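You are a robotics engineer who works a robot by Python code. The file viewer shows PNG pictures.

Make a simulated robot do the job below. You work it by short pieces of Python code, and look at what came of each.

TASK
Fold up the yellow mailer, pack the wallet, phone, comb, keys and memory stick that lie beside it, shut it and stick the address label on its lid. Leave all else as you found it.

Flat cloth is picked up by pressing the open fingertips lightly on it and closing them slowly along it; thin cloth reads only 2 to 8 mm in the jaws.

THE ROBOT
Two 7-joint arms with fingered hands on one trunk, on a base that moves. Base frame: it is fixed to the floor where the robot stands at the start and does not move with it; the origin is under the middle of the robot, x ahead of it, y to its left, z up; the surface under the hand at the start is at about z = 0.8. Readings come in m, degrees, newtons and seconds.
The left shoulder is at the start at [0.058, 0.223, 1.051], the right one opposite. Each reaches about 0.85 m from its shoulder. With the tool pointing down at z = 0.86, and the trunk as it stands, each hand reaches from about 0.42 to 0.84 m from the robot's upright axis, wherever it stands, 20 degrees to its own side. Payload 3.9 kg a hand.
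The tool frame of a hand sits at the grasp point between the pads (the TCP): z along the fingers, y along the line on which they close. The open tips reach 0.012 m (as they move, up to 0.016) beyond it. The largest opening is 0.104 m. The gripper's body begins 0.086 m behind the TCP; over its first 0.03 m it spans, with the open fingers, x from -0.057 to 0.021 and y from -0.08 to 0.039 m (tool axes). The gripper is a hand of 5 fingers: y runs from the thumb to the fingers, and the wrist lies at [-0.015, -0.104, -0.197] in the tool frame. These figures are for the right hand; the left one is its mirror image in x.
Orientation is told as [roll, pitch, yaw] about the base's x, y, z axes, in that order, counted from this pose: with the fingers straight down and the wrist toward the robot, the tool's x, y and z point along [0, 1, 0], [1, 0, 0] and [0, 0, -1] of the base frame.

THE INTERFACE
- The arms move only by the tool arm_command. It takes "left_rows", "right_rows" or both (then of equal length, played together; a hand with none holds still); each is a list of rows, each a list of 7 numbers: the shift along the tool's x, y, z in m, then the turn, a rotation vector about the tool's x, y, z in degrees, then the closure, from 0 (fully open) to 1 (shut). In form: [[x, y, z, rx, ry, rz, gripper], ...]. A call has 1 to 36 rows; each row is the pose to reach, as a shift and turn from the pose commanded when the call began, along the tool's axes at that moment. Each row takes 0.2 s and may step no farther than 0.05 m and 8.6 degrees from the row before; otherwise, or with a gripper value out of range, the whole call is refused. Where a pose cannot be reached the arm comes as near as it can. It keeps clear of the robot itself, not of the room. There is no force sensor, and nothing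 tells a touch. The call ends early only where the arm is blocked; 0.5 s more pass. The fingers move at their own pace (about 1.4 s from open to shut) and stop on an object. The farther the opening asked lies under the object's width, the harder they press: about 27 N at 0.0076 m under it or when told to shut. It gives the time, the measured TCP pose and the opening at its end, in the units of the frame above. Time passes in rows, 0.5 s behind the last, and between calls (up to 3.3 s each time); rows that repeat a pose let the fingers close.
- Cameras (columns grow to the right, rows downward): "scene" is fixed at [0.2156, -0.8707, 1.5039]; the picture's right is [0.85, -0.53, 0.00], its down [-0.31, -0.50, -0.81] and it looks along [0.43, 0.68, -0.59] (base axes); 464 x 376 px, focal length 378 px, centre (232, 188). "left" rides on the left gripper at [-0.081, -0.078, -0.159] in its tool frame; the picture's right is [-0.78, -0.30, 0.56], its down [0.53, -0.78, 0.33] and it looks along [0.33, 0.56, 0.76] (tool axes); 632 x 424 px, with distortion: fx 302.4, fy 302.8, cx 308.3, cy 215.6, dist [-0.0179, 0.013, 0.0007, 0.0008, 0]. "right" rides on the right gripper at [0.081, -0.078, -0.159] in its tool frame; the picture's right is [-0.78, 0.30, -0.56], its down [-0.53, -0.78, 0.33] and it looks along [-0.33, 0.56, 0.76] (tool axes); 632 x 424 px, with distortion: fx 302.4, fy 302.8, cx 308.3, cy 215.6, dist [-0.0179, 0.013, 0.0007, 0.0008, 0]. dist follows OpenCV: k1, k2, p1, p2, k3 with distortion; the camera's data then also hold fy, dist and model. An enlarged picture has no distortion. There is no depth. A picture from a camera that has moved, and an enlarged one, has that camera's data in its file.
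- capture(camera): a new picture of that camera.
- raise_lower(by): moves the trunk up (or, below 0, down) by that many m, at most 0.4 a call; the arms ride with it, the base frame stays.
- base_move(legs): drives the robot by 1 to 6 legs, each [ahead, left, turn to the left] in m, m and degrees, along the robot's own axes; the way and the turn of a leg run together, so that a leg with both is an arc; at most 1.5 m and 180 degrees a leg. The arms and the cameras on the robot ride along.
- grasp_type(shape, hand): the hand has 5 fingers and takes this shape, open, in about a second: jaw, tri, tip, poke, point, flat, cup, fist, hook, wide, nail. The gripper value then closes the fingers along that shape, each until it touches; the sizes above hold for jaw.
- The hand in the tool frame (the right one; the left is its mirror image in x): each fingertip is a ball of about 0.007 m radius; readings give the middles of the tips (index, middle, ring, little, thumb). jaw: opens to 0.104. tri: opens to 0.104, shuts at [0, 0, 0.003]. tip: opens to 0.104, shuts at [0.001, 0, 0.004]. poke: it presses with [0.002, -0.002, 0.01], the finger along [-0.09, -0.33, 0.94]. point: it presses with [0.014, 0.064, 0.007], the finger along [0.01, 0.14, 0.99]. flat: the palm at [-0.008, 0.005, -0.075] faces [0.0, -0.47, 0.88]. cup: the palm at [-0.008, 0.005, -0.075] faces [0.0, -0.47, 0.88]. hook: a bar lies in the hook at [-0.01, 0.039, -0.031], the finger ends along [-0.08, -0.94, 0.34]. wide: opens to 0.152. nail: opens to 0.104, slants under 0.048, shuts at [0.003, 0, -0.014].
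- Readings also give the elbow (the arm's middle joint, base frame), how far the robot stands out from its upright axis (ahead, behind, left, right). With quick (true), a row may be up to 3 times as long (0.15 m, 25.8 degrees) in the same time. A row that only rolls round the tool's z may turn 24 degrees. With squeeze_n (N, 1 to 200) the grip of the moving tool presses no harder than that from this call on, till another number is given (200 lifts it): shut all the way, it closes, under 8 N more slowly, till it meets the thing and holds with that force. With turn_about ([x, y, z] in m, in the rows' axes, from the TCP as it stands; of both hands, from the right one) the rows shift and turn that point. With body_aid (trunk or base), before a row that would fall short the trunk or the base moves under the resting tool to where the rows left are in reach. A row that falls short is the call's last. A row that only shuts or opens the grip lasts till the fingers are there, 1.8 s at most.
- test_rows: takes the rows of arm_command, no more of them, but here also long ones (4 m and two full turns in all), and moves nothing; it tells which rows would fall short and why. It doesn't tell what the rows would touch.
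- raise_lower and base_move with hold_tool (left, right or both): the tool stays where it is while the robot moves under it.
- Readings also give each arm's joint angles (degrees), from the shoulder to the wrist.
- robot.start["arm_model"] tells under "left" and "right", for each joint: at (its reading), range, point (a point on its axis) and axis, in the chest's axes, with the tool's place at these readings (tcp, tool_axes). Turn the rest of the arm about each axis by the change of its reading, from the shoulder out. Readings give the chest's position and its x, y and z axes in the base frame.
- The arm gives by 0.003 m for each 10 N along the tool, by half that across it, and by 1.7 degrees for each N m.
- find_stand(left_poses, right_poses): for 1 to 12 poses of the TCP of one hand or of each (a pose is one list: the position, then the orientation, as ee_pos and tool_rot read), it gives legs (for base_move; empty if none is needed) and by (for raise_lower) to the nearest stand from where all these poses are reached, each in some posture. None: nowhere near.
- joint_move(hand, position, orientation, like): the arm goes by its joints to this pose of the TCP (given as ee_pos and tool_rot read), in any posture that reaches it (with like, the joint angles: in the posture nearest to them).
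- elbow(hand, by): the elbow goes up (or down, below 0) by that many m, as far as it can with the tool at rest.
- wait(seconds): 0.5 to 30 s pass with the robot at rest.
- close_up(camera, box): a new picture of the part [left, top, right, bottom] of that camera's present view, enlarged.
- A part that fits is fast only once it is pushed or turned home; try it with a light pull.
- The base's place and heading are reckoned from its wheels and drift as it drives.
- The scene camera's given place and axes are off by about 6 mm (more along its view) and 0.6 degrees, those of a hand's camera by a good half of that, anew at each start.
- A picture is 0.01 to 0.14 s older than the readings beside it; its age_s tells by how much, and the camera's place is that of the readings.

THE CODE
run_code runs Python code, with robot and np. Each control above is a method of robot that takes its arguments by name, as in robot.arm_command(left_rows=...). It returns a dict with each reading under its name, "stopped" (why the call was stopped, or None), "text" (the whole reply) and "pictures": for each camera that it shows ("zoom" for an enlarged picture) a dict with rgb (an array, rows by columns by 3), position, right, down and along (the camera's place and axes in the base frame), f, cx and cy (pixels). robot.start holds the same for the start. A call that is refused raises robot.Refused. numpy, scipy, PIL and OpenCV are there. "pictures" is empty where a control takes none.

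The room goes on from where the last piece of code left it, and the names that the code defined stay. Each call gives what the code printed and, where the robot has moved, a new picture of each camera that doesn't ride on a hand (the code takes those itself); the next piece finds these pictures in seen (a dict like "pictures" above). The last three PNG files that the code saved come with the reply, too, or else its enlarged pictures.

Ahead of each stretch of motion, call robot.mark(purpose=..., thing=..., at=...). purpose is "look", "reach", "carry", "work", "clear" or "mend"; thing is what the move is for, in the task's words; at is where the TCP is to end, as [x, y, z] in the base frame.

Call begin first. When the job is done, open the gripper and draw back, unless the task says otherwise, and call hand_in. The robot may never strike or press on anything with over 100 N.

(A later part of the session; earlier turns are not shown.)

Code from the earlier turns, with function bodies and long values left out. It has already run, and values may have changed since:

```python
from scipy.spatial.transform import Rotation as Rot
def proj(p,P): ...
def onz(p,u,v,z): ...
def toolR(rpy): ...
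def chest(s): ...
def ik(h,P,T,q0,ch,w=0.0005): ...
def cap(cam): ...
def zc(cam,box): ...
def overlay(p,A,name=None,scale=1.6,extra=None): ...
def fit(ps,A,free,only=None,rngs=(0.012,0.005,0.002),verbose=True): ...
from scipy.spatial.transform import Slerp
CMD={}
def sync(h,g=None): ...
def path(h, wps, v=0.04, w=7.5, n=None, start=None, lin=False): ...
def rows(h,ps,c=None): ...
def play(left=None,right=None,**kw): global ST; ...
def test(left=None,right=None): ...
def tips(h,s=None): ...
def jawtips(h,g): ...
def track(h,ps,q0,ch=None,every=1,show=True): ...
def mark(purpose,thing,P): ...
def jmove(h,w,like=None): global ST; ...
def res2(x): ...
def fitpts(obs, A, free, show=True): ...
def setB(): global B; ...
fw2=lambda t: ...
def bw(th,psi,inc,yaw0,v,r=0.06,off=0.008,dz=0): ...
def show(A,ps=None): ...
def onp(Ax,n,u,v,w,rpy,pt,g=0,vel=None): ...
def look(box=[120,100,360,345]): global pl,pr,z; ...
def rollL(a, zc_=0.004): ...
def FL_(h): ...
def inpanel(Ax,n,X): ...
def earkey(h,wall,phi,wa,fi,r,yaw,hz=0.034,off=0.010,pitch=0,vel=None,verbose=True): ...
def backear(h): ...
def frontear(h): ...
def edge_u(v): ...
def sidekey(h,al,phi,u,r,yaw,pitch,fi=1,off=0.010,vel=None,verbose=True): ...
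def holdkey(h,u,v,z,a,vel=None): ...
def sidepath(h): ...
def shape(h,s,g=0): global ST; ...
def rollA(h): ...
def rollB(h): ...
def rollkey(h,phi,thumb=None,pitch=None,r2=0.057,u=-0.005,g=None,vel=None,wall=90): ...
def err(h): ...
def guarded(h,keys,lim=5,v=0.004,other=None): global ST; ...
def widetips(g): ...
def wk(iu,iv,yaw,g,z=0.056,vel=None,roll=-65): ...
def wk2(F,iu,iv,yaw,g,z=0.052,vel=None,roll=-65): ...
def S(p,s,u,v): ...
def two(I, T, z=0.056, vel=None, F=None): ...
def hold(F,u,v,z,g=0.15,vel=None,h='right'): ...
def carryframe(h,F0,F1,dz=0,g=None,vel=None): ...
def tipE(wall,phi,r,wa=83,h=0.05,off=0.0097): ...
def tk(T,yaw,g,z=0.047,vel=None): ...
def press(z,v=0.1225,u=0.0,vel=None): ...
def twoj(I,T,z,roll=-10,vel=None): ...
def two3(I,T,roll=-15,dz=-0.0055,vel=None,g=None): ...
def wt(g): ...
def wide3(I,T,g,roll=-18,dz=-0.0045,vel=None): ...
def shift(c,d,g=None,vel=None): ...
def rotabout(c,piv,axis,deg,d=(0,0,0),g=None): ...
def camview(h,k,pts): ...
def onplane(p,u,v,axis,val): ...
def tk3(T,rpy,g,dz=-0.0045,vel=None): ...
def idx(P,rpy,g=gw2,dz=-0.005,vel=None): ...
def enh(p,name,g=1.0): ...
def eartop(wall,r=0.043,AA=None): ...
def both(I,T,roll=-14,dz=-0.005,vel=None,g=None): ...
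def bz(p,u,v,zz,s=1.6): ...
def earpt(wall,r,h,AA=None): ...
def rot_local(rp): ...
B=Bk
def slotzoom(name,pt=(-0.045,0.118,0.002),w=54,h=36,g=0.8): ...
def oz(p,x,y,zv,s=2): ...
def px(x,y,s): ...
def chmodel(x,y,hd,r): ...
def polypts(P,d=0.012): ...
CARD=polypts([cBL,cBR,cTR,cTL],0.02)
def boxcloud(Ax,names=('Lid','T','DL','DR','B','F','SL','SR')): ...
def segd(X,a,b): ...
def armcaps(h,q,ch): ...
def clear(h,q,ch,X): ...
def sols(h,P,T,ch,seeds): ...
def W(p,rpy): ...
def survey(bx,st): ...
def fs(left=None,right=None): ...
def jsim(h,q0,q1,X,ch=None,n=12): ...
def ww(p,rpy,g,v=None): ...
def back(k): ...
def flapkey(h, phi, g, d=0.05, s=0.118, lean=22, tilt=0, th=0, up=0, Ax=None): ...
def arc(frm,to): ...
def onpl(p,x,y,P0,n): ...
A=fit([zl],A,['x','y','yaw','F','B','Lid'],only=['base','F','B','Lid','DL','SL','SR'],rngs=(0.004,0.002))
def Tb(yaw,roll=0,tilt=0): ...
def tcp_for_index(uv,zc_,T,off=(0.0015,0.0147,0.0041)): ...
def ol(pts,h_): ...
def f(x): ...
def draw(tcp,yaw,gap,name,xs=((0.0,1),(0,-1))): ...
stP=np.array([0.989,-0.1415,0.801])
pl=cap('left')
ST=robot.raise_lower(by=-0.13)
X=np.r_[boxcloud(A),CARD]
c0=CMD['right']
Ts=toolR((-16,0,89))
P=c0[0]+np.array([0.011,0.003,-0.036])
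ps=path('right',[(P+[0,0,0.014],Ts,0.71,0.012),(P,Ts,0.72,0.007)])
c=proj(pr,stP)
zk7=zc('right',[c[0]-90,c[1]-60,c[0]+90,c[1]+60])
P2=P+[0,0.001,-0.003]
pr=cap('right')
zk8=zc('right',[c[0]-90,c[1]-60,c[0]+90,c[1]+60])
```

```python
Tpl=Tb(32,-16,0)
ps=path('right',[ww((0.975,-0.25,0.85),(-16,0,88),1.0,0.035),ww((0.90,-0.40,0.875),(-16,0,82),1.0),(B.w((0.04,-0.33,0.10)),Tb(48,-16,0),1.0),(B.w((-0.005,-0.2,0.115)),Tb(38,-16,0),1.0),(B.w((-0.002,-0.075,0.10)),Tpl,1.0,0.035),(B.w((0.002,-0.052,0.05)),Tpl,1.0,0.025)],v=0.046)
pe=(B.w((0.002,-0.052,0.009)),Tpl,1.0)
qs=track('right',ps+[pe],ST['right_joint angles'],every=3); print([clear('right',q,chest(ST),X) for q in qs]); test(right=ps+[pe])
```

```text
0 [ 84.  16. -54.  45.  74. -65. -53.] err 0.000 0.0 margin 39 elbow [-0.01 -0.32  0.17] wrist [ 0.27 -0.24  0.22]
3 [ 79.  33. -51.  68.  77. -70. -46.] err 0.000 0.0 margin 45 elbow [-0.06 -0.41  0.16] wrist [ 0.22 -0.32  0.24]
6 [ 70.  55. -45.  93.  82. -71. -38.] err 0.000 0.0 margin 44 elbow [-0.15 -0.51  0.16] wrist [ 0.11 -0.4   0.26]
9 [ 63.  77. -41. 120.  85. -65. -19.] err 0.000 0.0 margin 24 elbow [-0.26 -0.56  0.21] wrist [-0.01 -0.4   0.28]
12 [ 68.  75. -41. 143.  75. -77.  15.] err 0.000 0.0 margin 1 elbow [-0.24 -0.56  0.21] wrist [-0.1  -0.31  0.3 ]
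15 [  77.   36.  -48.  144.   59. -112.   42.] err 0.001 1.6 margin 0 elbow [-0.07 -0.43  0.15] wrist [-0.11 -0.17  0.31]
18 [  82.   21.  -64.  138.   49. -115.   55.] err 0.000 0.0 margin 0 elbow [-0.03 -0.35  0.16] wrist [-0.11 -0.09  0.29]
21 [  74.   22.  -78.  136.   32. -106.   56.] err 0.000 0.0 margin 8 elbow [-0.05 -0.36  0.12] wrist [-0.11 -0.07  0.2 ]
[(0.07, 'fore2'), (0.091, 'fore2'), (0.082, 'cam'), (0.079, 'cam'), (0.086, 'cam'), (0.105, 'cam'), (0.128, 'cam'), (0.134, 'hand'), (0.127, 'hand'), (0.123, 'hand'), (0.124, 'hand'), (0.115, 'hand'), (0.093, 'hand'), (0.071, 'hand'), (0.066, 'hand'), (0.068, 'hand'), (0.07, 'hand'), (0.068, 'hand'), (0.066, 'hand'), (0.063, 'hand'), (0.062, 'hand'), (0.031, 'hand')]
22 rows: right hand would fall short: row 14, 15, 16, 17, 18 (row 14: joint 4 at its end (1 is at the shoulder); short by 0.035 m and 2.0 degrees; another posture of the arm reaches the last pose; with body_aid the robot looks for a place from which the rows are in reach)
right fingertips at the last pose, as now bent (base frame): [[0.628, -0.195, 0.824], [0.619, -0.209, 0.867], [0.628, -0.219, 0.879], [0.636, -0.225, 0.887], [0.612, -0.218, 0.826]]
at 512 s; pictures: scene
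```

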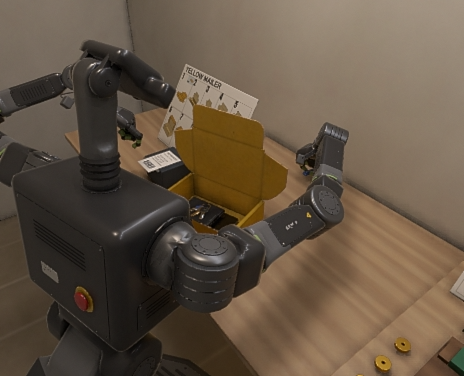

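```python
ps=path('right',[ww((0.975,-0.25,0.845),(-16,0,88),1.0,0.035),ww((0.90,-0.40,0.845),(-16,0,82),1.0),(B.w((0.03,-0.32,0.04)),Tb(48,-16,0),1.0)],v=0.046)
qs=track('right',ps,ST['right_joint angles'],show=False); cl_=[clear('right',q,chest(ST),X)[0] for q in qs]; print(cl_,np.round(qs[-1])); test(right=ps)
chh=chmodel(0.27,-0.3259,21.7,0.2); k2=(ps[-1][0]+[0,0,0.1],ps[-1][1],1.0)
ps3=path('right',[(B.w((-0.005,-0.2,0.12)),Tb(38,-16,0),1.0),(B.w((-0.002,-0.075,0.10)),Tpl,1.0,0.035),(B.w((0.002,-0.052,0.009)),Tpl,1.0,0.025)],start=k2,v=0.046)
_=track('right',ps3,qs[-1],ch=chh,every=3)
```

```text
[0.069, 0.089, 0.083, 0.079, 0.084, 0.099, 0.122, 0.137, 0.13, 0.123, 0.118, 0.119] [ 53.  86. -45. 134.  74. -53.  -5.]
12 rows: every row is in reach
right fingertips at the last pose, as now bent (base frame): [[0.758, -0.428, 0.856], [0.753, -0.445, 0.898], [0.765, -0.451, 0.91], [0.774, -0.456, 0.918], [0.749, -0.456, 0.857]]
0 [ 35.  67. -57. 122.  46. -51.   6.] err 0.000 0.0 margin 22 elbow [-0.3  -0.54  0.35] wrist [-0.09 -0.32  0.33]
3 [ 33.  45. -61. 127.  22. -75.  27.] err 0.000 0.0 margin 17 elbow [-0.25 -0.46  0.27] wrist [-0.11 -0.19  0.31]
6 [ 34.  27. -67. 119.  12. -85.  33.] err 0.000 0.0 margin 25 elbow [-0.21 -0.38  0.23] wrist [-0.11 -0.1   0.29]
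9 [ 31.  23. -71. 110.   5. -77.  36.] err 0.000 0.0 margin 34 elbow [-0.22 -0.36  0.21] wrist [-0.11 -0.08  0.23]
10 [ 29.  23. -72. 105.   3. -73.  37.] err 0.000 0.0 margin 39 elbow [-0.22 -0.35  0.2 ] wrist [-0.11 -0.07  0.2 ]
at 512 s; pictures: scene
```

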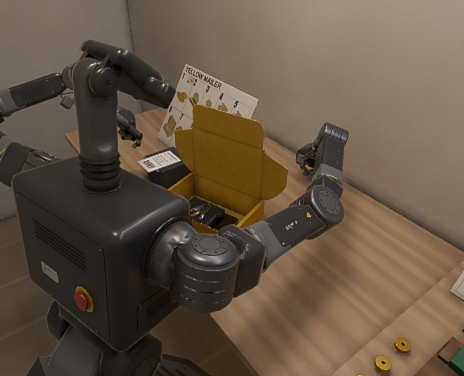

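```python
play(right=ps)
ST=robot.raise_lower(by=0.2,hold_tool='right'); print(ST['text']); sync('left'); sync('right')
```

```text
["right joints allow a turn about the tool's z of: [30.0, -200.0]"]
t 515.5
left box [-0.0158  0.2913  0.1565] rpy [  0.1   0.1 -64. ] err mm [ 1.2 -1.2  0.7] deg 0.2 gap 0.0529 q [ 55.  99. -27. 122. 126. -71. -35.]
right box [ 0.0283 -0.3235  0.0411] rpy [-16.3   0.1  48.1] err mm [-1.7 -3.5  1.1] deg 0.3 gap 0.0134 q [ 50.  87. -42. 135.  74. -53.  -4.]
t: 519.0
left_ee_pos: [0.4719, 0.0999, 1.1576]
left_tool_rot: [0.2, 0.0, -40.3]
left_finger_gap: 0.0529
left_shape: nail
left_fingertips: [[0.0, 0.033, -0.0104], [0.0092, -0.0037, -0.0466], [0.0247, -0.0066, -0.0565], [0.0359, -0.0079, -0.0621], [-0.0001, -0.0347, -0.0114]]
left_joint angles: [42.1, 80.6, -17.9, 115.1, 112.3, -82.6, -28.5]
left_elbow: [0.1281, 0.2007, 1.2261]
right_ee_pos: [0.7601, -0.446, 0.8442]
right_tool_rot: [-15.8, 0.0, 71.7]
right_finger_gap: 0.0136
right_shape: nail
right_fingertips: [[0.0029, 0.014, -0.0138], [-0.0086, -0.0035, -0.0537], [-0.0253, -0.0062, -0.0615], [-0.0371, -0.0073, -0.067], [0.0018, -0.0161, -0.0152]]
right_joint angles: [30.3, 67.8, -61.1, 110.2, 47.1, -33.0, -4.9]
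right_elbow: [0.549, -0.7775, 1.1409]
trunk travel left (down, up): [-0.374, 0.018]
robot x, y, heading: [0.2699, -0.3259, 21.7]
stands out: [0.453, 0.318, 0.616, 0.594]
chest position: [0.2428, -0.3401, 1.259]
chest axes: [[0.9284, 0.3715, -0.0022], [-0.3715, 0.9284, -0.0003], [0.0019, 0.0011, 1.0]]
at 519 s; pictures: scene
```

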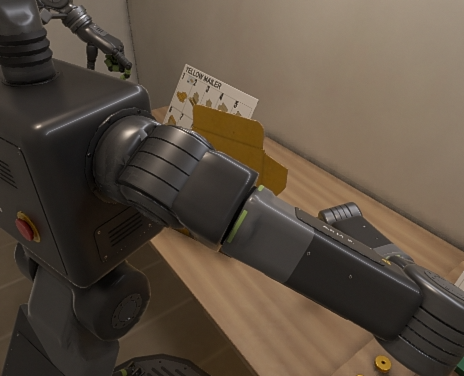

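```python
ps3=path('right',[(B.w((0.01,-0.27,0.09)),Tb(42,-16,0),1.0,0.03),(B.w((-0.005,-0.17,0.115)),Tb(36,-16,0),1.0),(B.w((-0.001,-0.068,0.09)),Tpl,1.0,0.035),(B.w((0.003,-0.051,0.04)),Tpl,1.0,0.022),(B.w((0.003,-0.051,0.0075)),Tpl,1.0,0.01)],v=0.044)
qs=track('right',ps3,ST['right_joint angles'],show=False); cl_=[clear('right',q,chest(ST),X)[0] for q in qs]; print(cl_,np.round(qs[-1])); test(right=ps3)
if min(cl_)>0.02: play(right=ps3)
look(); enh(pr,'b.png',0.7); c=proj(pl,B.w((0,-0.02,0.03))); zl=zc('left',[c[0]-105,c[1]-70,c[0]+105,c[1]+70]); enh(zl,'a.png',0.7)
```

```text
[0.112, 0.098, 0.083, 0.071, 0.071, 0.07, 0.068, 0.066, 0.063, 0.061, 0.052, 0.043, 0.035, 0.03] [ 30.  22. -71. 108.   1. -75.  36.]
14 rows: every row is in reach
right fingertips at the last pose, as now bent (base frame): [[0.629, -0.191, 0.822], [0.62, -0.205, 0.863], [0.629, -0.215, 0.874], [0.637, -0.222, 0.884], [0.613, -0.216, 0.823]]
["right joints allow a turn about the tool's z of: [80.0, -220.0]"]
t 522.1
left box [-0.0176  0.2935  0.3549] rpy [  0.2  -0.1 -64. ] err mm [-1.9  1.2  0.9] deg 0.1 gap 0.0529 q [ 42.  81. -18. 115. 112. -82. -29.]
right box [ 0.0022 -0.0503  0.0067] rpy [-16.1  -0.2  32.5] err mm [-0.8  0.7 -0.8] deg 0.5 gap 0.0139 q [ 28.  22. -71. 108.  -0. -75.  36.]
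at 522 s; pictures: scene, b.png, a.png
```

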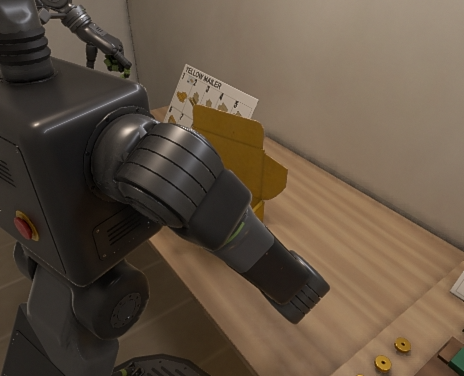

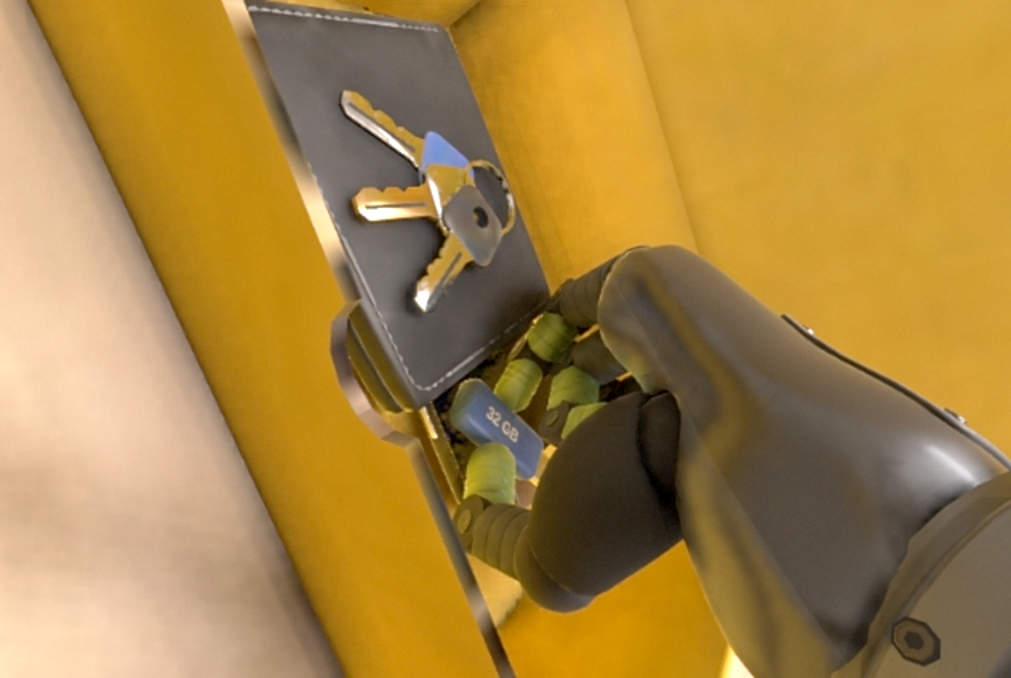

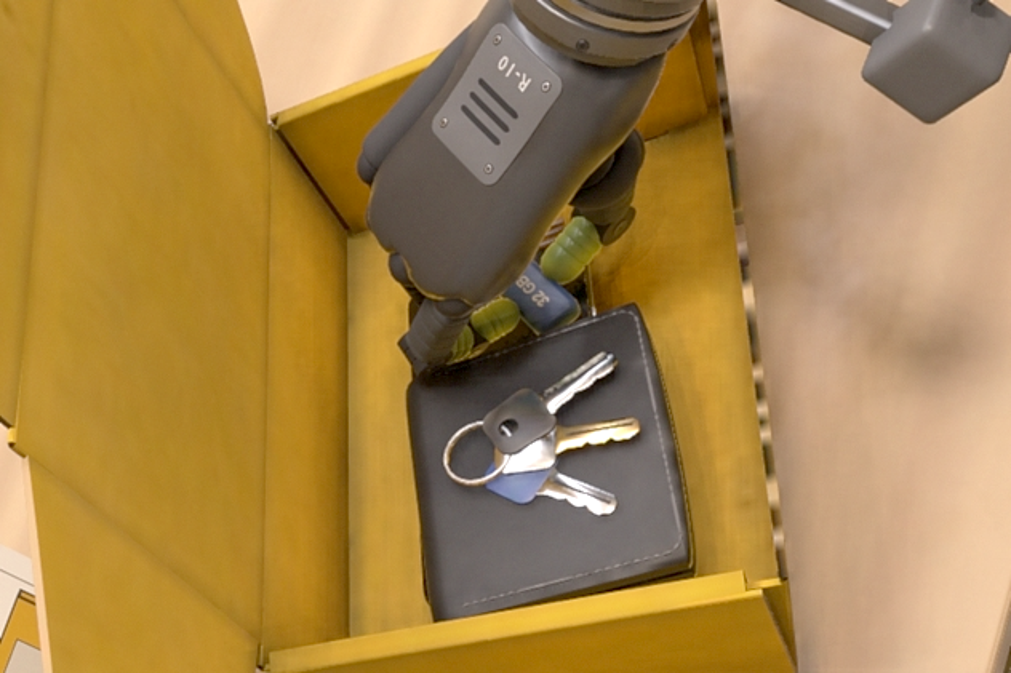

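```python
c0=CMD['right']; mark('clear','memory stick',B.w((-0.01,-0.08,0.13)))
play(right=[(c0[0],c0[1],0.74)],squeeze_n=200)
pr=cap('right'); pl=cap('left')
c=proj(pl,B.w((0.02,0,0.1))); zl=zc('left',[c[0]-180,max(0,c[1]-120),c[0]+180,max(0,c[1]-120)+240])
A=fit([zl],A,['x','y','yaw','B','Lid','DL','T'] ,only=['base','B','Lid','DL','SL','SR','T','DR'],rngs=(0.004,0.002)); overlay(zl,A,'a.png'); setB()
ch=chest(ST)
def tl(phi): return np.interp(phi,[0,60,120],[16,0,-8])
for h in ('left','right'):
    ks=[flapkey(h,p,1,d=0.053,s=0.114,lean=28,tilt=tl(p)) for p in (120,90,60,30,0)]+[flapkey(h,0,0.6,d=0.053,s=0.114,lean=28,tilt=16,up=0.05)]
    q0=ik(h,ks[0][0],ks[0][1],np.array([60,50,-70,120,50,-65,10.]),ch)[0]
    qs=track(h,ks,q0,ch=ch); print([clear(h,q,ch,CARD)[0] for q in qs])
```

```text
["right joints allow a turn about the tool's z of: [80.0, -220.0]"]
t 524.5
left box [-0.0175  0.2937  0.3547] rpy [  0.2  -0.1 -64. ] err mm [-1.8  1.3  0.7] deg 0.1 gap 0.0529 q [ 42.  81. -18. 115. 112. -82. -28.]
right box [ 0.0017 -0.0503  0.0067] rpy [-16.1  -0.1  32.5] err mm [-1.3  0.7 -0.8] deg 0.5 gap 0.0261 q [ 28.  22. -71. 108.  -0. -75.  36.]
{'x': 0.6041, 'y': -0.1623, 'yaw': 23.5799, 'B': 88.011, 'Lid': 0.6876, 'DL': -1.0157, 'T': 0.7158} n 103 med mm 0.14
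0 [ 54.  54. -70. 133.  32. -59.  12.] err 0.000 0.0 margin 11 elbow [-0.18  0.45  0.34] wrist [-0.09  0.17  0.36]
1 [ 55.  63. -66. 125.  76. -44. -42.] err 0.000 0.0 margin 19 elbow [-0.21  0.48  0.37] wrist [-0.04  0.23  0.37]
2 [ 53.  60. -58. 109. 106. -63. -90.] err 0.000 0.0 margin 35 elbow [-0.2   0.47  0.36] wrist [0.02 0.27 0.38]
3 [  59.   52.  -59.   96.  110.  -84. -118.] err 0.000 0.0 margin 31 elbow [-0.16  0.45  0.35] wrist [0.08 0.27 0.39]
4 [  65.   44.  -62.   83.  107.  -99. -145.] err 0.000 0.0 margin 16 elbow [-0.12  0.41  0.36] wrist [0.13 0.26 0.39]
5 [  69.   47.  -61.   83.  110. -104. -144.] err 0.000 0.0 margin 11 elbow [-0.13  0.42  0.38] wrist [0.14 0.28 0.44]
[0.247, 0.253, 0.248, 0.232, 0.21, 0.238]
0 [ 56.  43. -72. 129.  31. -64.  13.] err 0.000 0.0 margin 15 elbow [-0.17 -0.46  0.32] wrist [-0.09 -0.17  0.36]
1 [ 58.  52. -69. 122.  70. -48. -37.] err 0.000 0.0 margin 22 elbow [-0.19 -0.49  0.35] wrist [-0.04 -0.23  0.37]
2 [ 56.  50. -61. 107. 101. -64. -85.] err 0.000 0.0 margin 37 elbow [-0.19 -0.49  0.34] wrist [ 0.02 -0.27  0.38]
3 [  62.   43.  -62.   93.  107.  -84. -115.] err 0.000 0.0 margin 31 elbow [-0.15 -0.46  0.35] wrist [ 0.08 -0.27  0.39]
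4 [  67.   35.  -65.   79.  106.  -99. -143.] err 0.000 0.0 margin 16 elbow [-0.12 -0.42  0.36] wrist [ 0.13 -0.26  0.39]
5 [  71.   38.  -63.   80.  109. -103. -142.] err 0.000 0.0 margin 12 elbow [-0.12 -0.44  0.38] wrist [ 0.14 -0.28  0.44]
[0.278, 0.296, 0.3, 0.294, 0.281, 0.307]
at 524 s; pictures: scene, a.png
```

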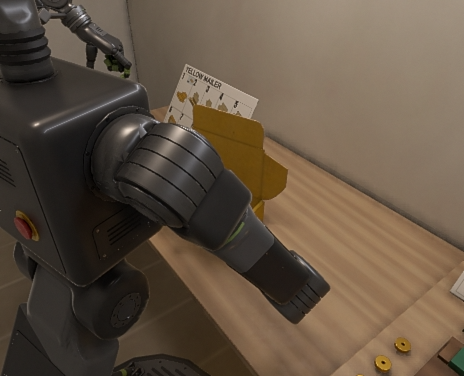

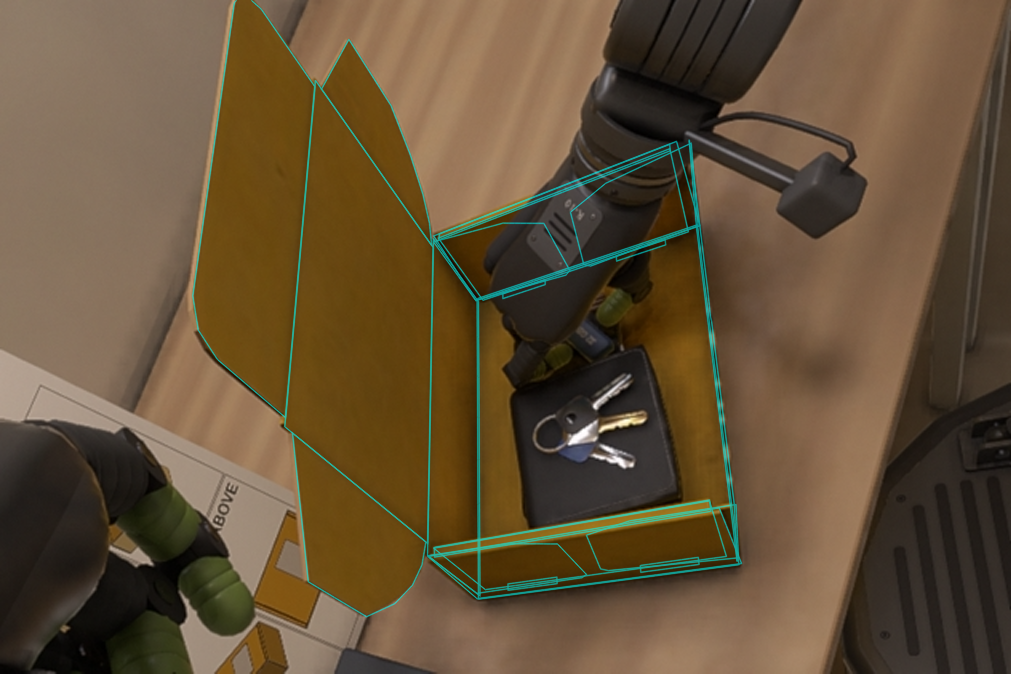

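```python
A.update(DL=0,DR=0,T=0.3)
def fk_(h,phi,g,up=0,th=0): return flapkey(h,phi,g,d=0.053,s=0.111,lean=28,tilt=tl(phi),up=up,th=th)
preL=fk_('left',0,0.3,up=0.06); preR=fk_('right',0,0.3,up=0.06)
def sl(T0,T1,f): return Slerp([0,1],Rot.from_matrix([T0,T1]))(f).as_matrix()
Tm=Tb(100,-22,0)
psR=path('right',[(B.w((0.001,-0.053,0.05)),Tb(34,-16,0),0.72,0.025),(B.w((-0.012,-0.075,0.125)),Tb(50,-16,0),0.6),(B.w((-0.005,-0.19,0.2)),Tm,0.4),(B.w((0.04,-0.215,0.25)),sl(Tm,preR[1],0.65),0.3),preR],v=0.048,w=8.4)
cL=CMD['left']; TmL=sl(cL[1],preL[1],0.55)
psL=path('left',[(B.w((0.02,0.26,0.305)),TmL,0.4),preL],v=0.048,w=8.4,n=len(psR))
X=np.r_[boxcloud(A),CARD]
for h,ps in (('right',psR),('left',psL)):
    qs=track(h,ps,ST[h+'_joint angles'],every=5); print([clear(h,q,ch,X)[0] for q in qs])
    XL=boxcloud(A,('Lid','T','DL','DR')); print([round(float(min(np.linalg.norm(XL-(p[0]+p[1]@t_),axis=1).min() for t_ in jawtips(h,p[2]))),3) for p in ps])
test(left=psL,right=psR)
```

```text
0 [ 30.  23. -70. 111.   3. -77.  34.] err 0.000 0.0 margin 33 elbow [-0.21 -0.36  0.19] wrist [-0.11 -0.07  0.22]
5 [ 44.  48. -62. 132.  44. -65.  -1.] err 0.000 0.0 margin 12 elbow [-0.21 -0.48  0.3 ] wrist [-0.1  -0.2   0.35]
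10 [ 51.  61. -54. 118.  98. -64. -72.] err 0.000 0.0 margin 26 elbow [-0.24 -0.52  0.36] wrist [-0.03 -0.31  0.4 ]
15 [  62.   50.  -53.   97.  111.  -93. -116.] err 0.000 0.0 margin 22 elbow [-0.18 -0.49  0.36] wrist [ 0.07 -0.33  0.44]
18 [  69.   37.  -57.   80.  106. -107. -141.] err 0.000 0.0 margin 8 elbow [-0.12 -0.43  0.37] wrist [ 0.14 -0.29  0.44]
[0.047, 0.064, 0.072, 0.079, 0.083, 0.087, 0.094, 0.102, 0.109, 0.112, 0.114, 0.117, 0.12, 0.123, 0.125, 0.126, 0.121, 0.11, 0.099]
[0.045, 0.04, 0.046, 0.05, 0.054, 0.058, 0.06, 0.062, 0.063, 0.065, 0.069, 0.073, 0.077, 0.077, 0.078, 0.077, 0.074, 0.066, 0.05]
0 [ 42.  78. -18. 114. 112. -84. -34.] err 0.000 0.0 margin 30 elbow [-0.29  0.52  0.41] wrist [-0.04  0.4   0.55]
5 [ 43.  69. -20. 108. 115. -92. -64.] err 0.000 0.0 margin 23 elbow [-0.25  0.5   0.38] wrist [-0.01  0.39  0.52]
10 [  48.   58.  -24.  100.  112. -104.  -92.] err 0.000 0.0 margin 11 elbow [-0.2   0.47  0.35] wrist [0.04 0.37 0.49]
15 [  54.   46.  -31.   90.  105. -114. -121.] err 0.000 0.0 margin 1 elbow [-0.15  0.43  0.33] wrist [0.1  0.33 0.46]
18 [  60.   41.  -42.   82.  100. -115. -141.] err 0.000 0.0 margin 0 elbow [-0.12  0.4   0.34] wrist [0.14 0.29 0.44]
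[0.243, 0.239, 0.234, 0.229, 0.224, 0.218, 0.211, 0.205, 0.198, 0.191, 0.183, 0.175, 0.166, 0.155, 0.145, 0.133, 0.122, 0.11, 0.099]
[0.185, 0.179, 0.173, 0.166, 0.16, 0.153, 0.147, 0.14, 0.134, 0.129, 0.123, 0.116, 0.11, 0.103, 0.096, 0.087, 0.076, 0.064, 0.05]
19 rows: every row is in reach
left fingertips at the last pose, as now bent (base frame): [[0.57, 0.04, 1.05], [0.59, 0.062, 1.093], [0.594, 0.054, 1.109], [0.597, 0.047, 1.12], [0.626, 0.074, 1.066]]
right fingertips at the last pose, as now bent (base frame): [[0.743, -0.323, 1.053], [0.757, -0.326, 1.095], [0.754, -0.316, 1.11], [0.751, -0.31, 1.121], [0.779, -0.312, 1.063]]
at 524 s; pictures: scene
```

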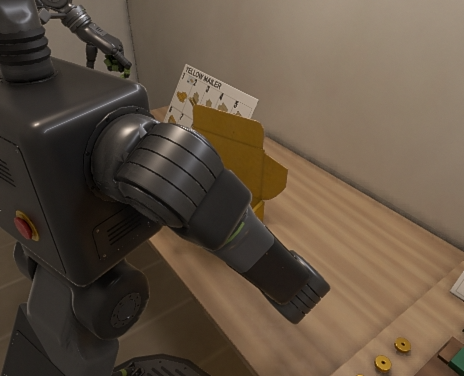

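```python
def tl(phi): return np.interp(phi,[0,60,120],[19,2,-8])
preL=fk_('left',0,0.3,up=0.055); preR=fk_('right',0,0.3,up=0.055)
psR=path('right',[(B.w((0.001,-0.053,0.05)),Tb(34,-16,0),0.72,0.025),(B.w((-0.012,-0.075,0.125)),Tb(50,-16,0),0.6),(B.w((-0.005,-0.19,0.2)),Tm,0.4),(B.w((0.04,-0.215,0.25)),sl(Tm,preR[1],0.65),0.3),preR],v=0.048,w=8.4)
psL=path('left',[(B.w((0.02,0.26,0.305)),sl(cL[1],preL[1],0.55),0.4),preL],v=0.048,w=8.4,n=len(psR))
mark('reach','side flaps of the lid',fk_('right',0,1)[0])
play(left=psL,right=psR)
shape('left','jaw'); shape('right','jaw')
look([140,60,340,222]); show(A)
```

```text
["left joints allow a turn about the tool's z of: [40.0, -130.0]", "right joints allow a turn about the tool's z of: [120.0, -50.0]"]
t 529.4
left box [0.0861 0.1958 0.2395] rpy [  29.1   15.2 -170.6] err mm [1.5 1.2 0.5] deg 0.4 gap 0.0726 q [  64.   47.  -52.   87.  106. -106. -142.]
right box [ 0.0844 -0.1938  0.2348] rpy [-28.9  15.8 171.2] err mm [-0.2  0.8 -4.2] deg 0.5 gap 0.0728 q [  69.   40.  -60.   85.  106. -101. -140.]
t 530.3 None [[-0.0062, 0.057, 0.0024], [0.0114, 0.0514, 0.004], [0.0283, 0.0507, 0.0025], [0.0433, 0.0465, -0.0146], [0.0001, -0.0588, 0.0017]]
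t 531.4 None [[0.006, 0.0585, 0.0026], [-0.0111, 0.0535, 0.0038], [-0.0268, 0.0521, 0.0025], [-0.0434, 0.0482, -0.0152], [-0.0006, -0.0593, 0.0025]]
at 532 s; pictures: scene, a.png, b.png, c.png
```

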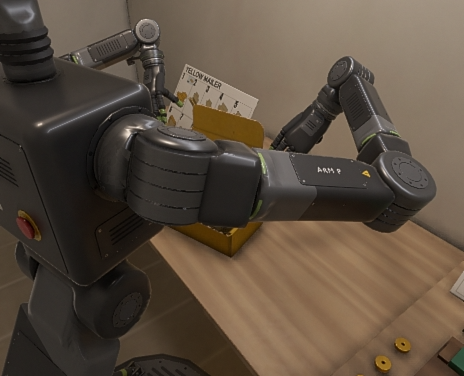

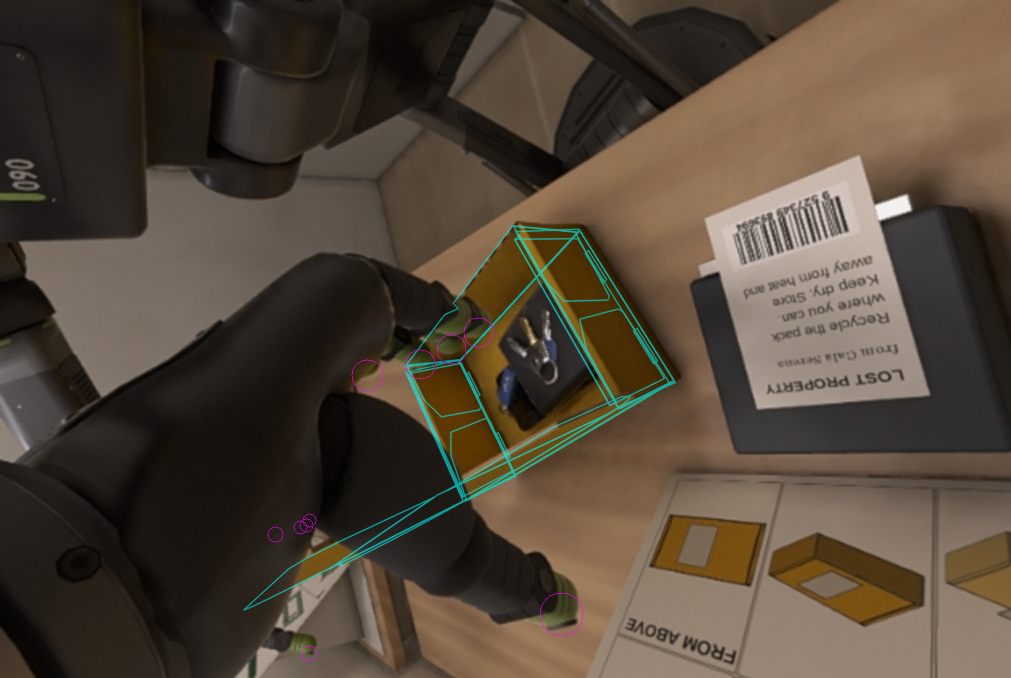

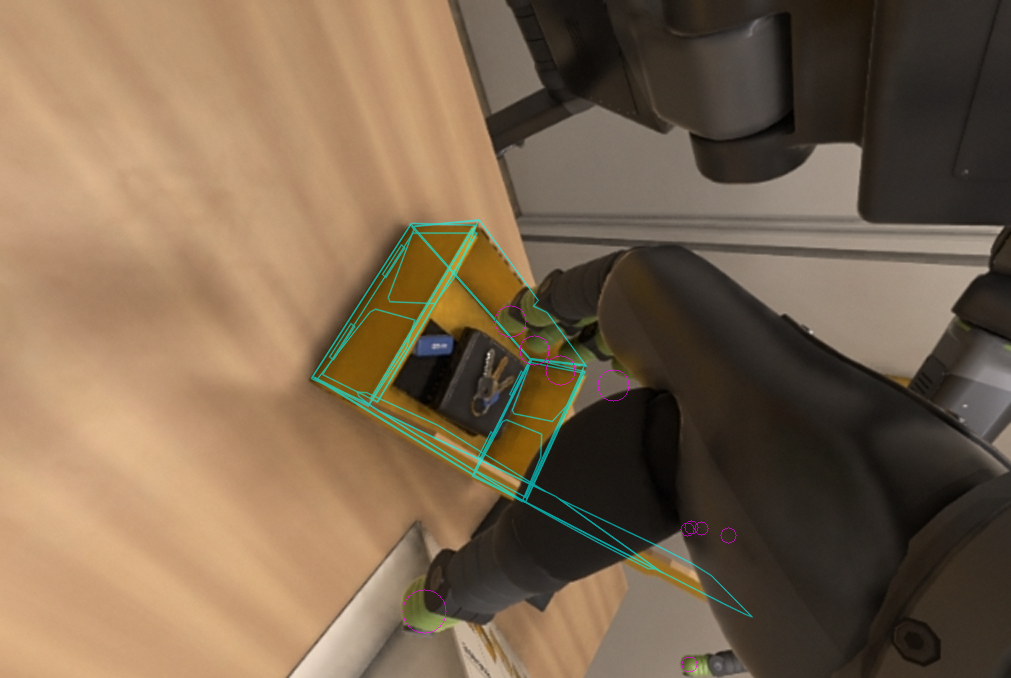

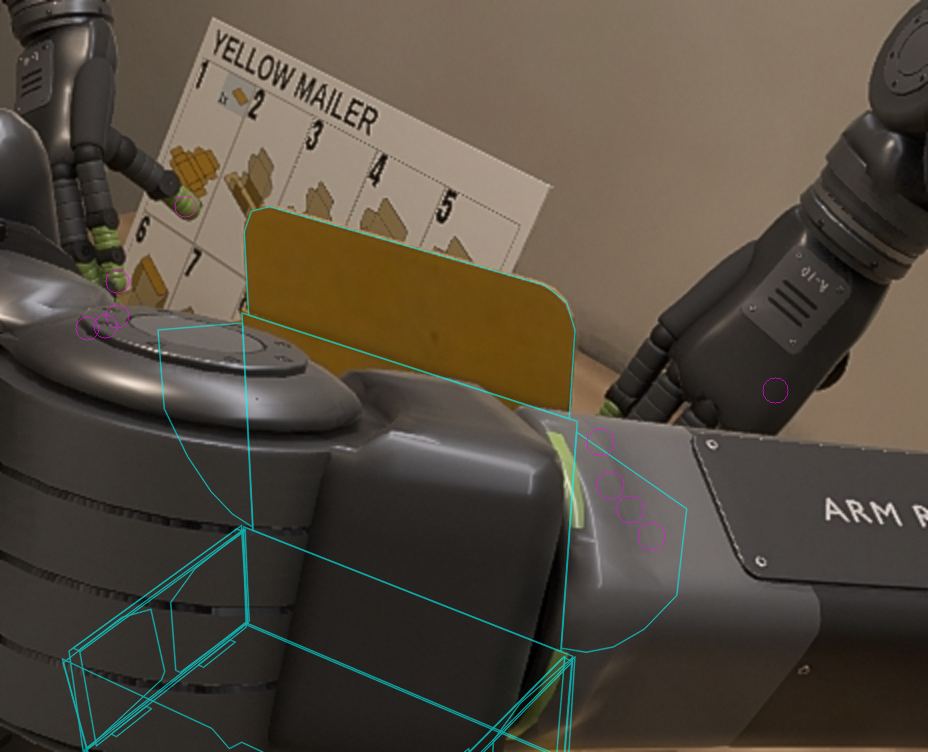

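```python
def adj(k,d): return (k[0]+B.R@np.array(d,float),k[1],k[2])
OFF={'left':(-0.002,0,0.0),'right':(0.001,0,0.003)}
def fq(h,phi,g,up=0,th=0): return adj(fk_(h,phi,g,up,th),OFF[h])
P_={h:path(h,[fq(h,0,0.62,up=0.018),fq(h,0,0.8)],n=6)+[fq(h,0,1.0)] for h in ('left','right')}
play(**P_,squeeze_n=15)
look([140,60,340,222]); show(A)
```

```text
["left joints allow a turn about the tool's z of: [50.0, -130.0]", "right joints allow a turn about the tool's z of: [120.0, -50.0]"]
t 538.1
left box [0.08   0.1699 0.191 ] rpy [  29.2   15.1 -170.9] err mm [-1.5  1.1  0.6] deg 0.3 gap 0.0005 q [  58.   45.  -53.   88.  102. -100. -142.]
right box [ 0.0852 -0.1682  0.1891] rpy [-28.8  15.6 171.3] err mm [ 0.7  0.6 -4.3] deg 0.5 gap 0.0002 q [  65.   37.  -63.   84.  102.  -96. -141.]
at 538 s; pictures: scene, a.png, b.png, c.png
```

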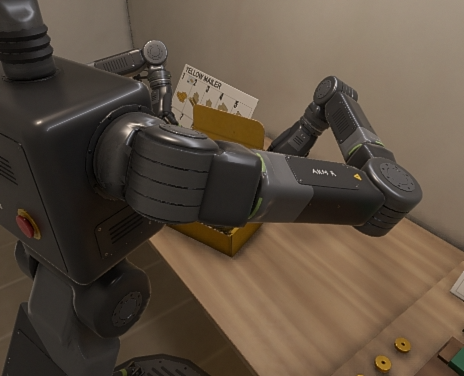

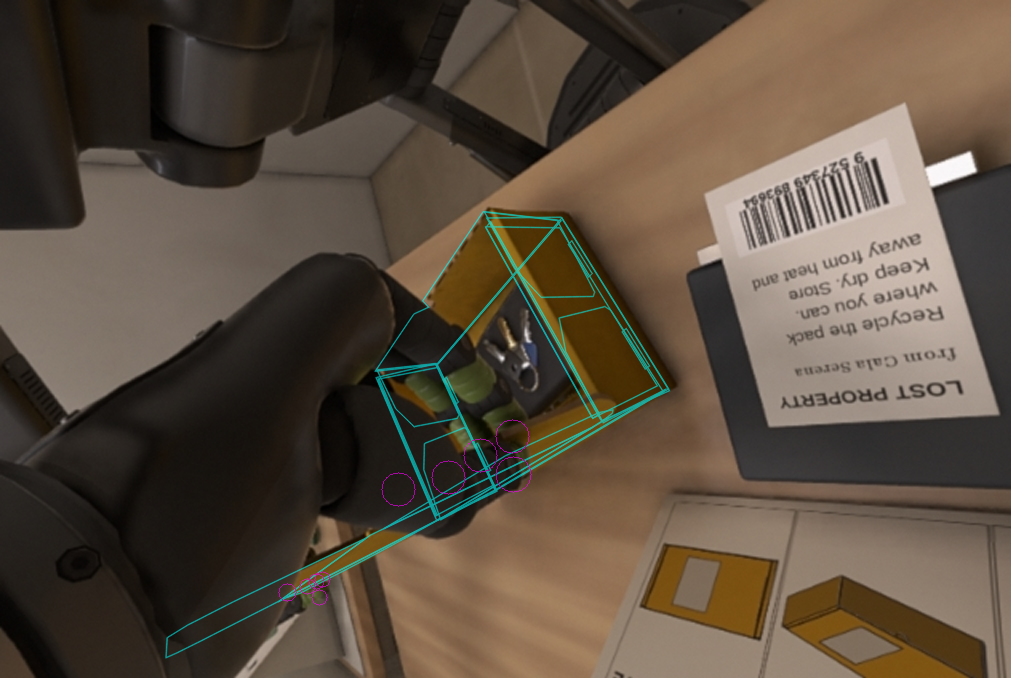

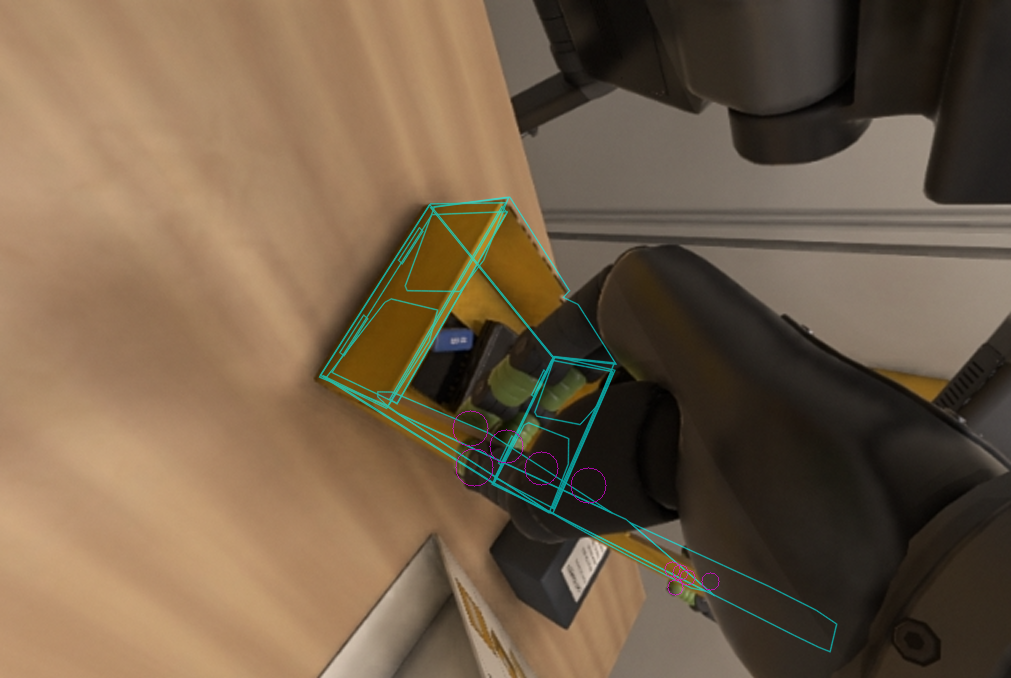

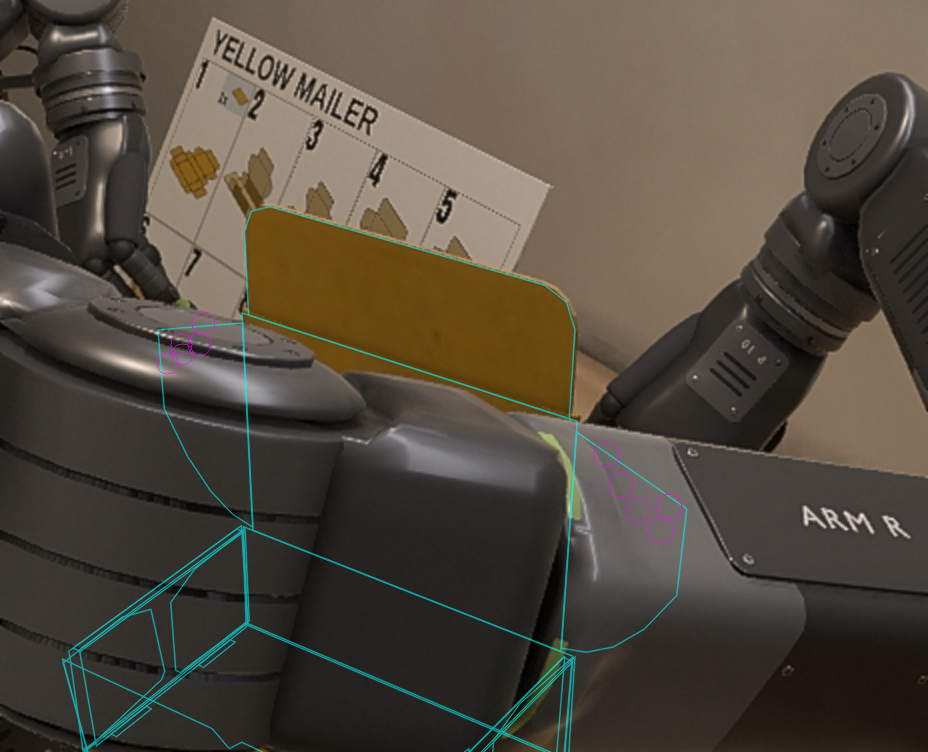

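```python
def fq(h,phi,g,up=0,th=0):
    o=np.array(OFF[h])*np.array([max(0,1-phi/60),1,1]); return adj(fk_(h,phi,g,up,th),o)
mark('work','side flaps of the lid',fq('right',120,1)[0])
ph=[3,9]+list(np.arange(16,88,7.2))+[90]
P_={h:[fq(h,p,1.0) for p in ph] for h in ('left','right')}
test(**P_); play(**P_)
look([140,60,340,222]); A.update(DL=90,DR=90); show(A)
```

```text
13 rows: every row is in reach
left fingertips at the last pose, as now bent (base frame): [[0.584, -0.05, 0.991], [0.596, -0.044, 0.999], [0.608, -0.036, 1.008], [0.615, -0.033, 1.026], [0.582, -0.036, 0.993]]
right fingertips at the last pose, as now bent (base frame): [[0.671, -0.252, 0.99], [0.684, -0.246, 0.999], [0.698, -0.242, 1.009], [0.706, -0.241, 1.027], [0.681, -0.263, 0.993]]
["left joints allow a turn about the tool's z of: [230.0, -160.0]", "right joints allow a turn about the tool's z of: [150.0, -230.0]"]
t 541.2
left box [0.0296 0.1159 0.1929] rpy [ 26.5  -2.6 -91.3] err mm [0.  0.7 1.1] deg 0.3 gap 0.0 q [ 41.  59. -49. 126.  73. -54. -43.]
right box [ 0.0287 -0.1141  0.1943] rpy [-27.3  -2.6  91.5] err mm [-0.9  1.2 -0.5] deg 0.6 gap 0.0002 q [ 50.  49. -60. 124.  66. -54. -36.]
at 541 s; pictures: scene, a.png, b.png, c.png
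```

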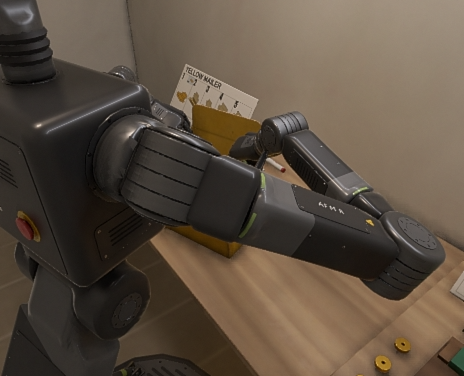

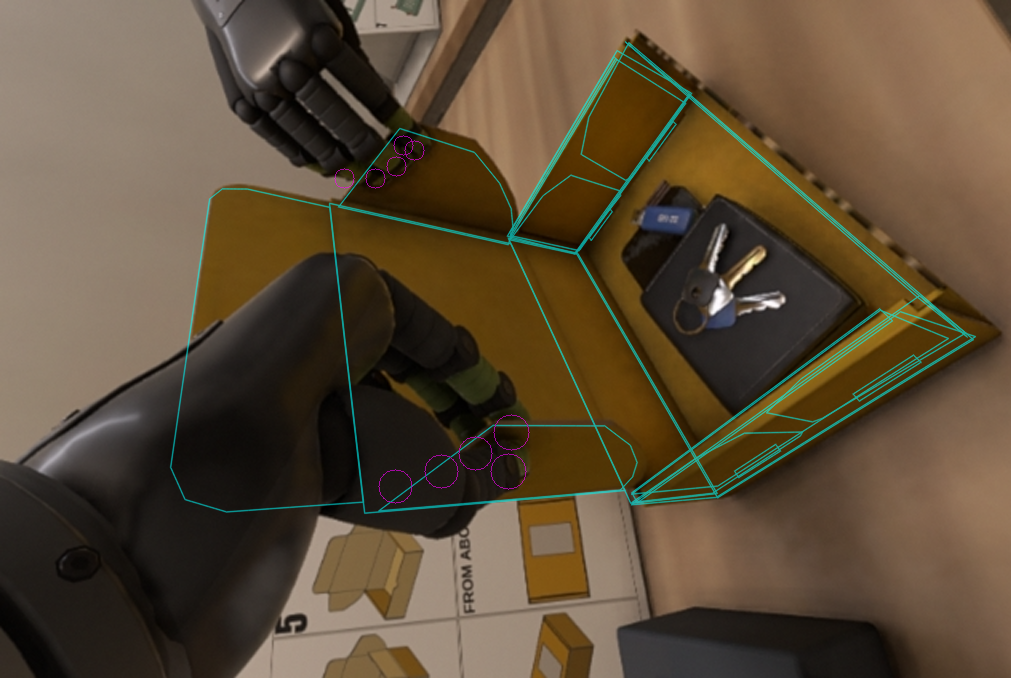

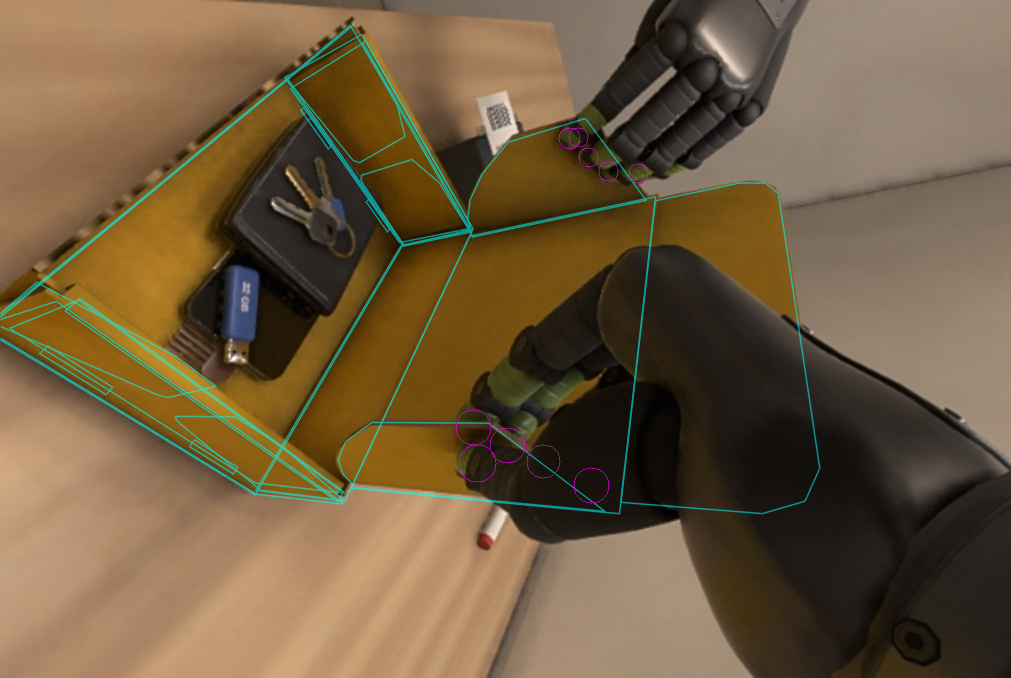

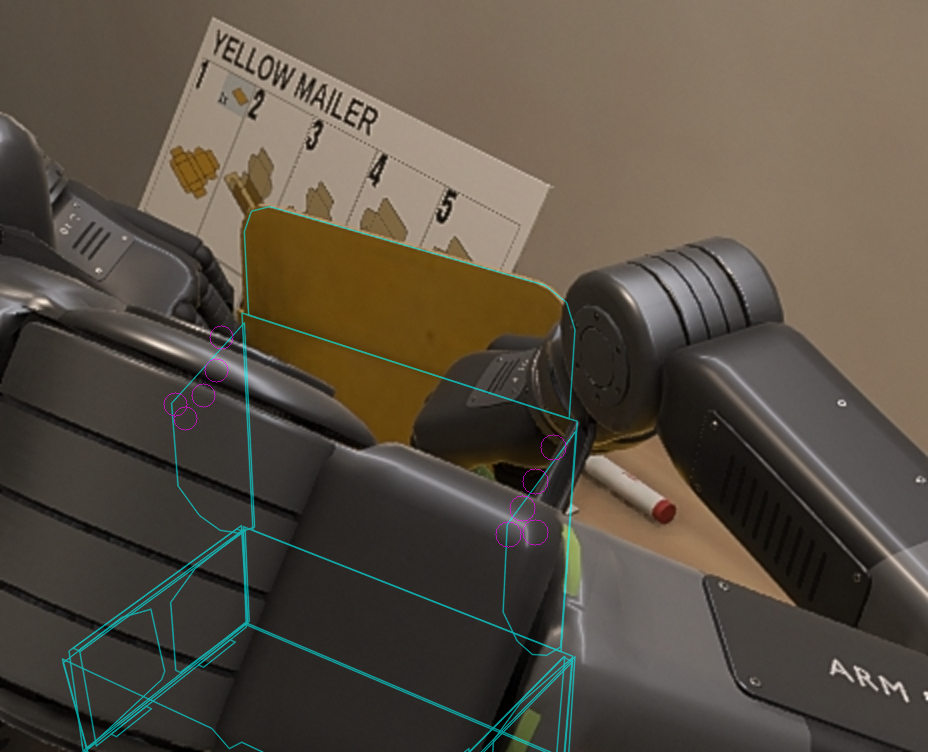

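```python
look()
show(A)
```

```text
at 541 s; pictures: a.png, b.png, c.png
```

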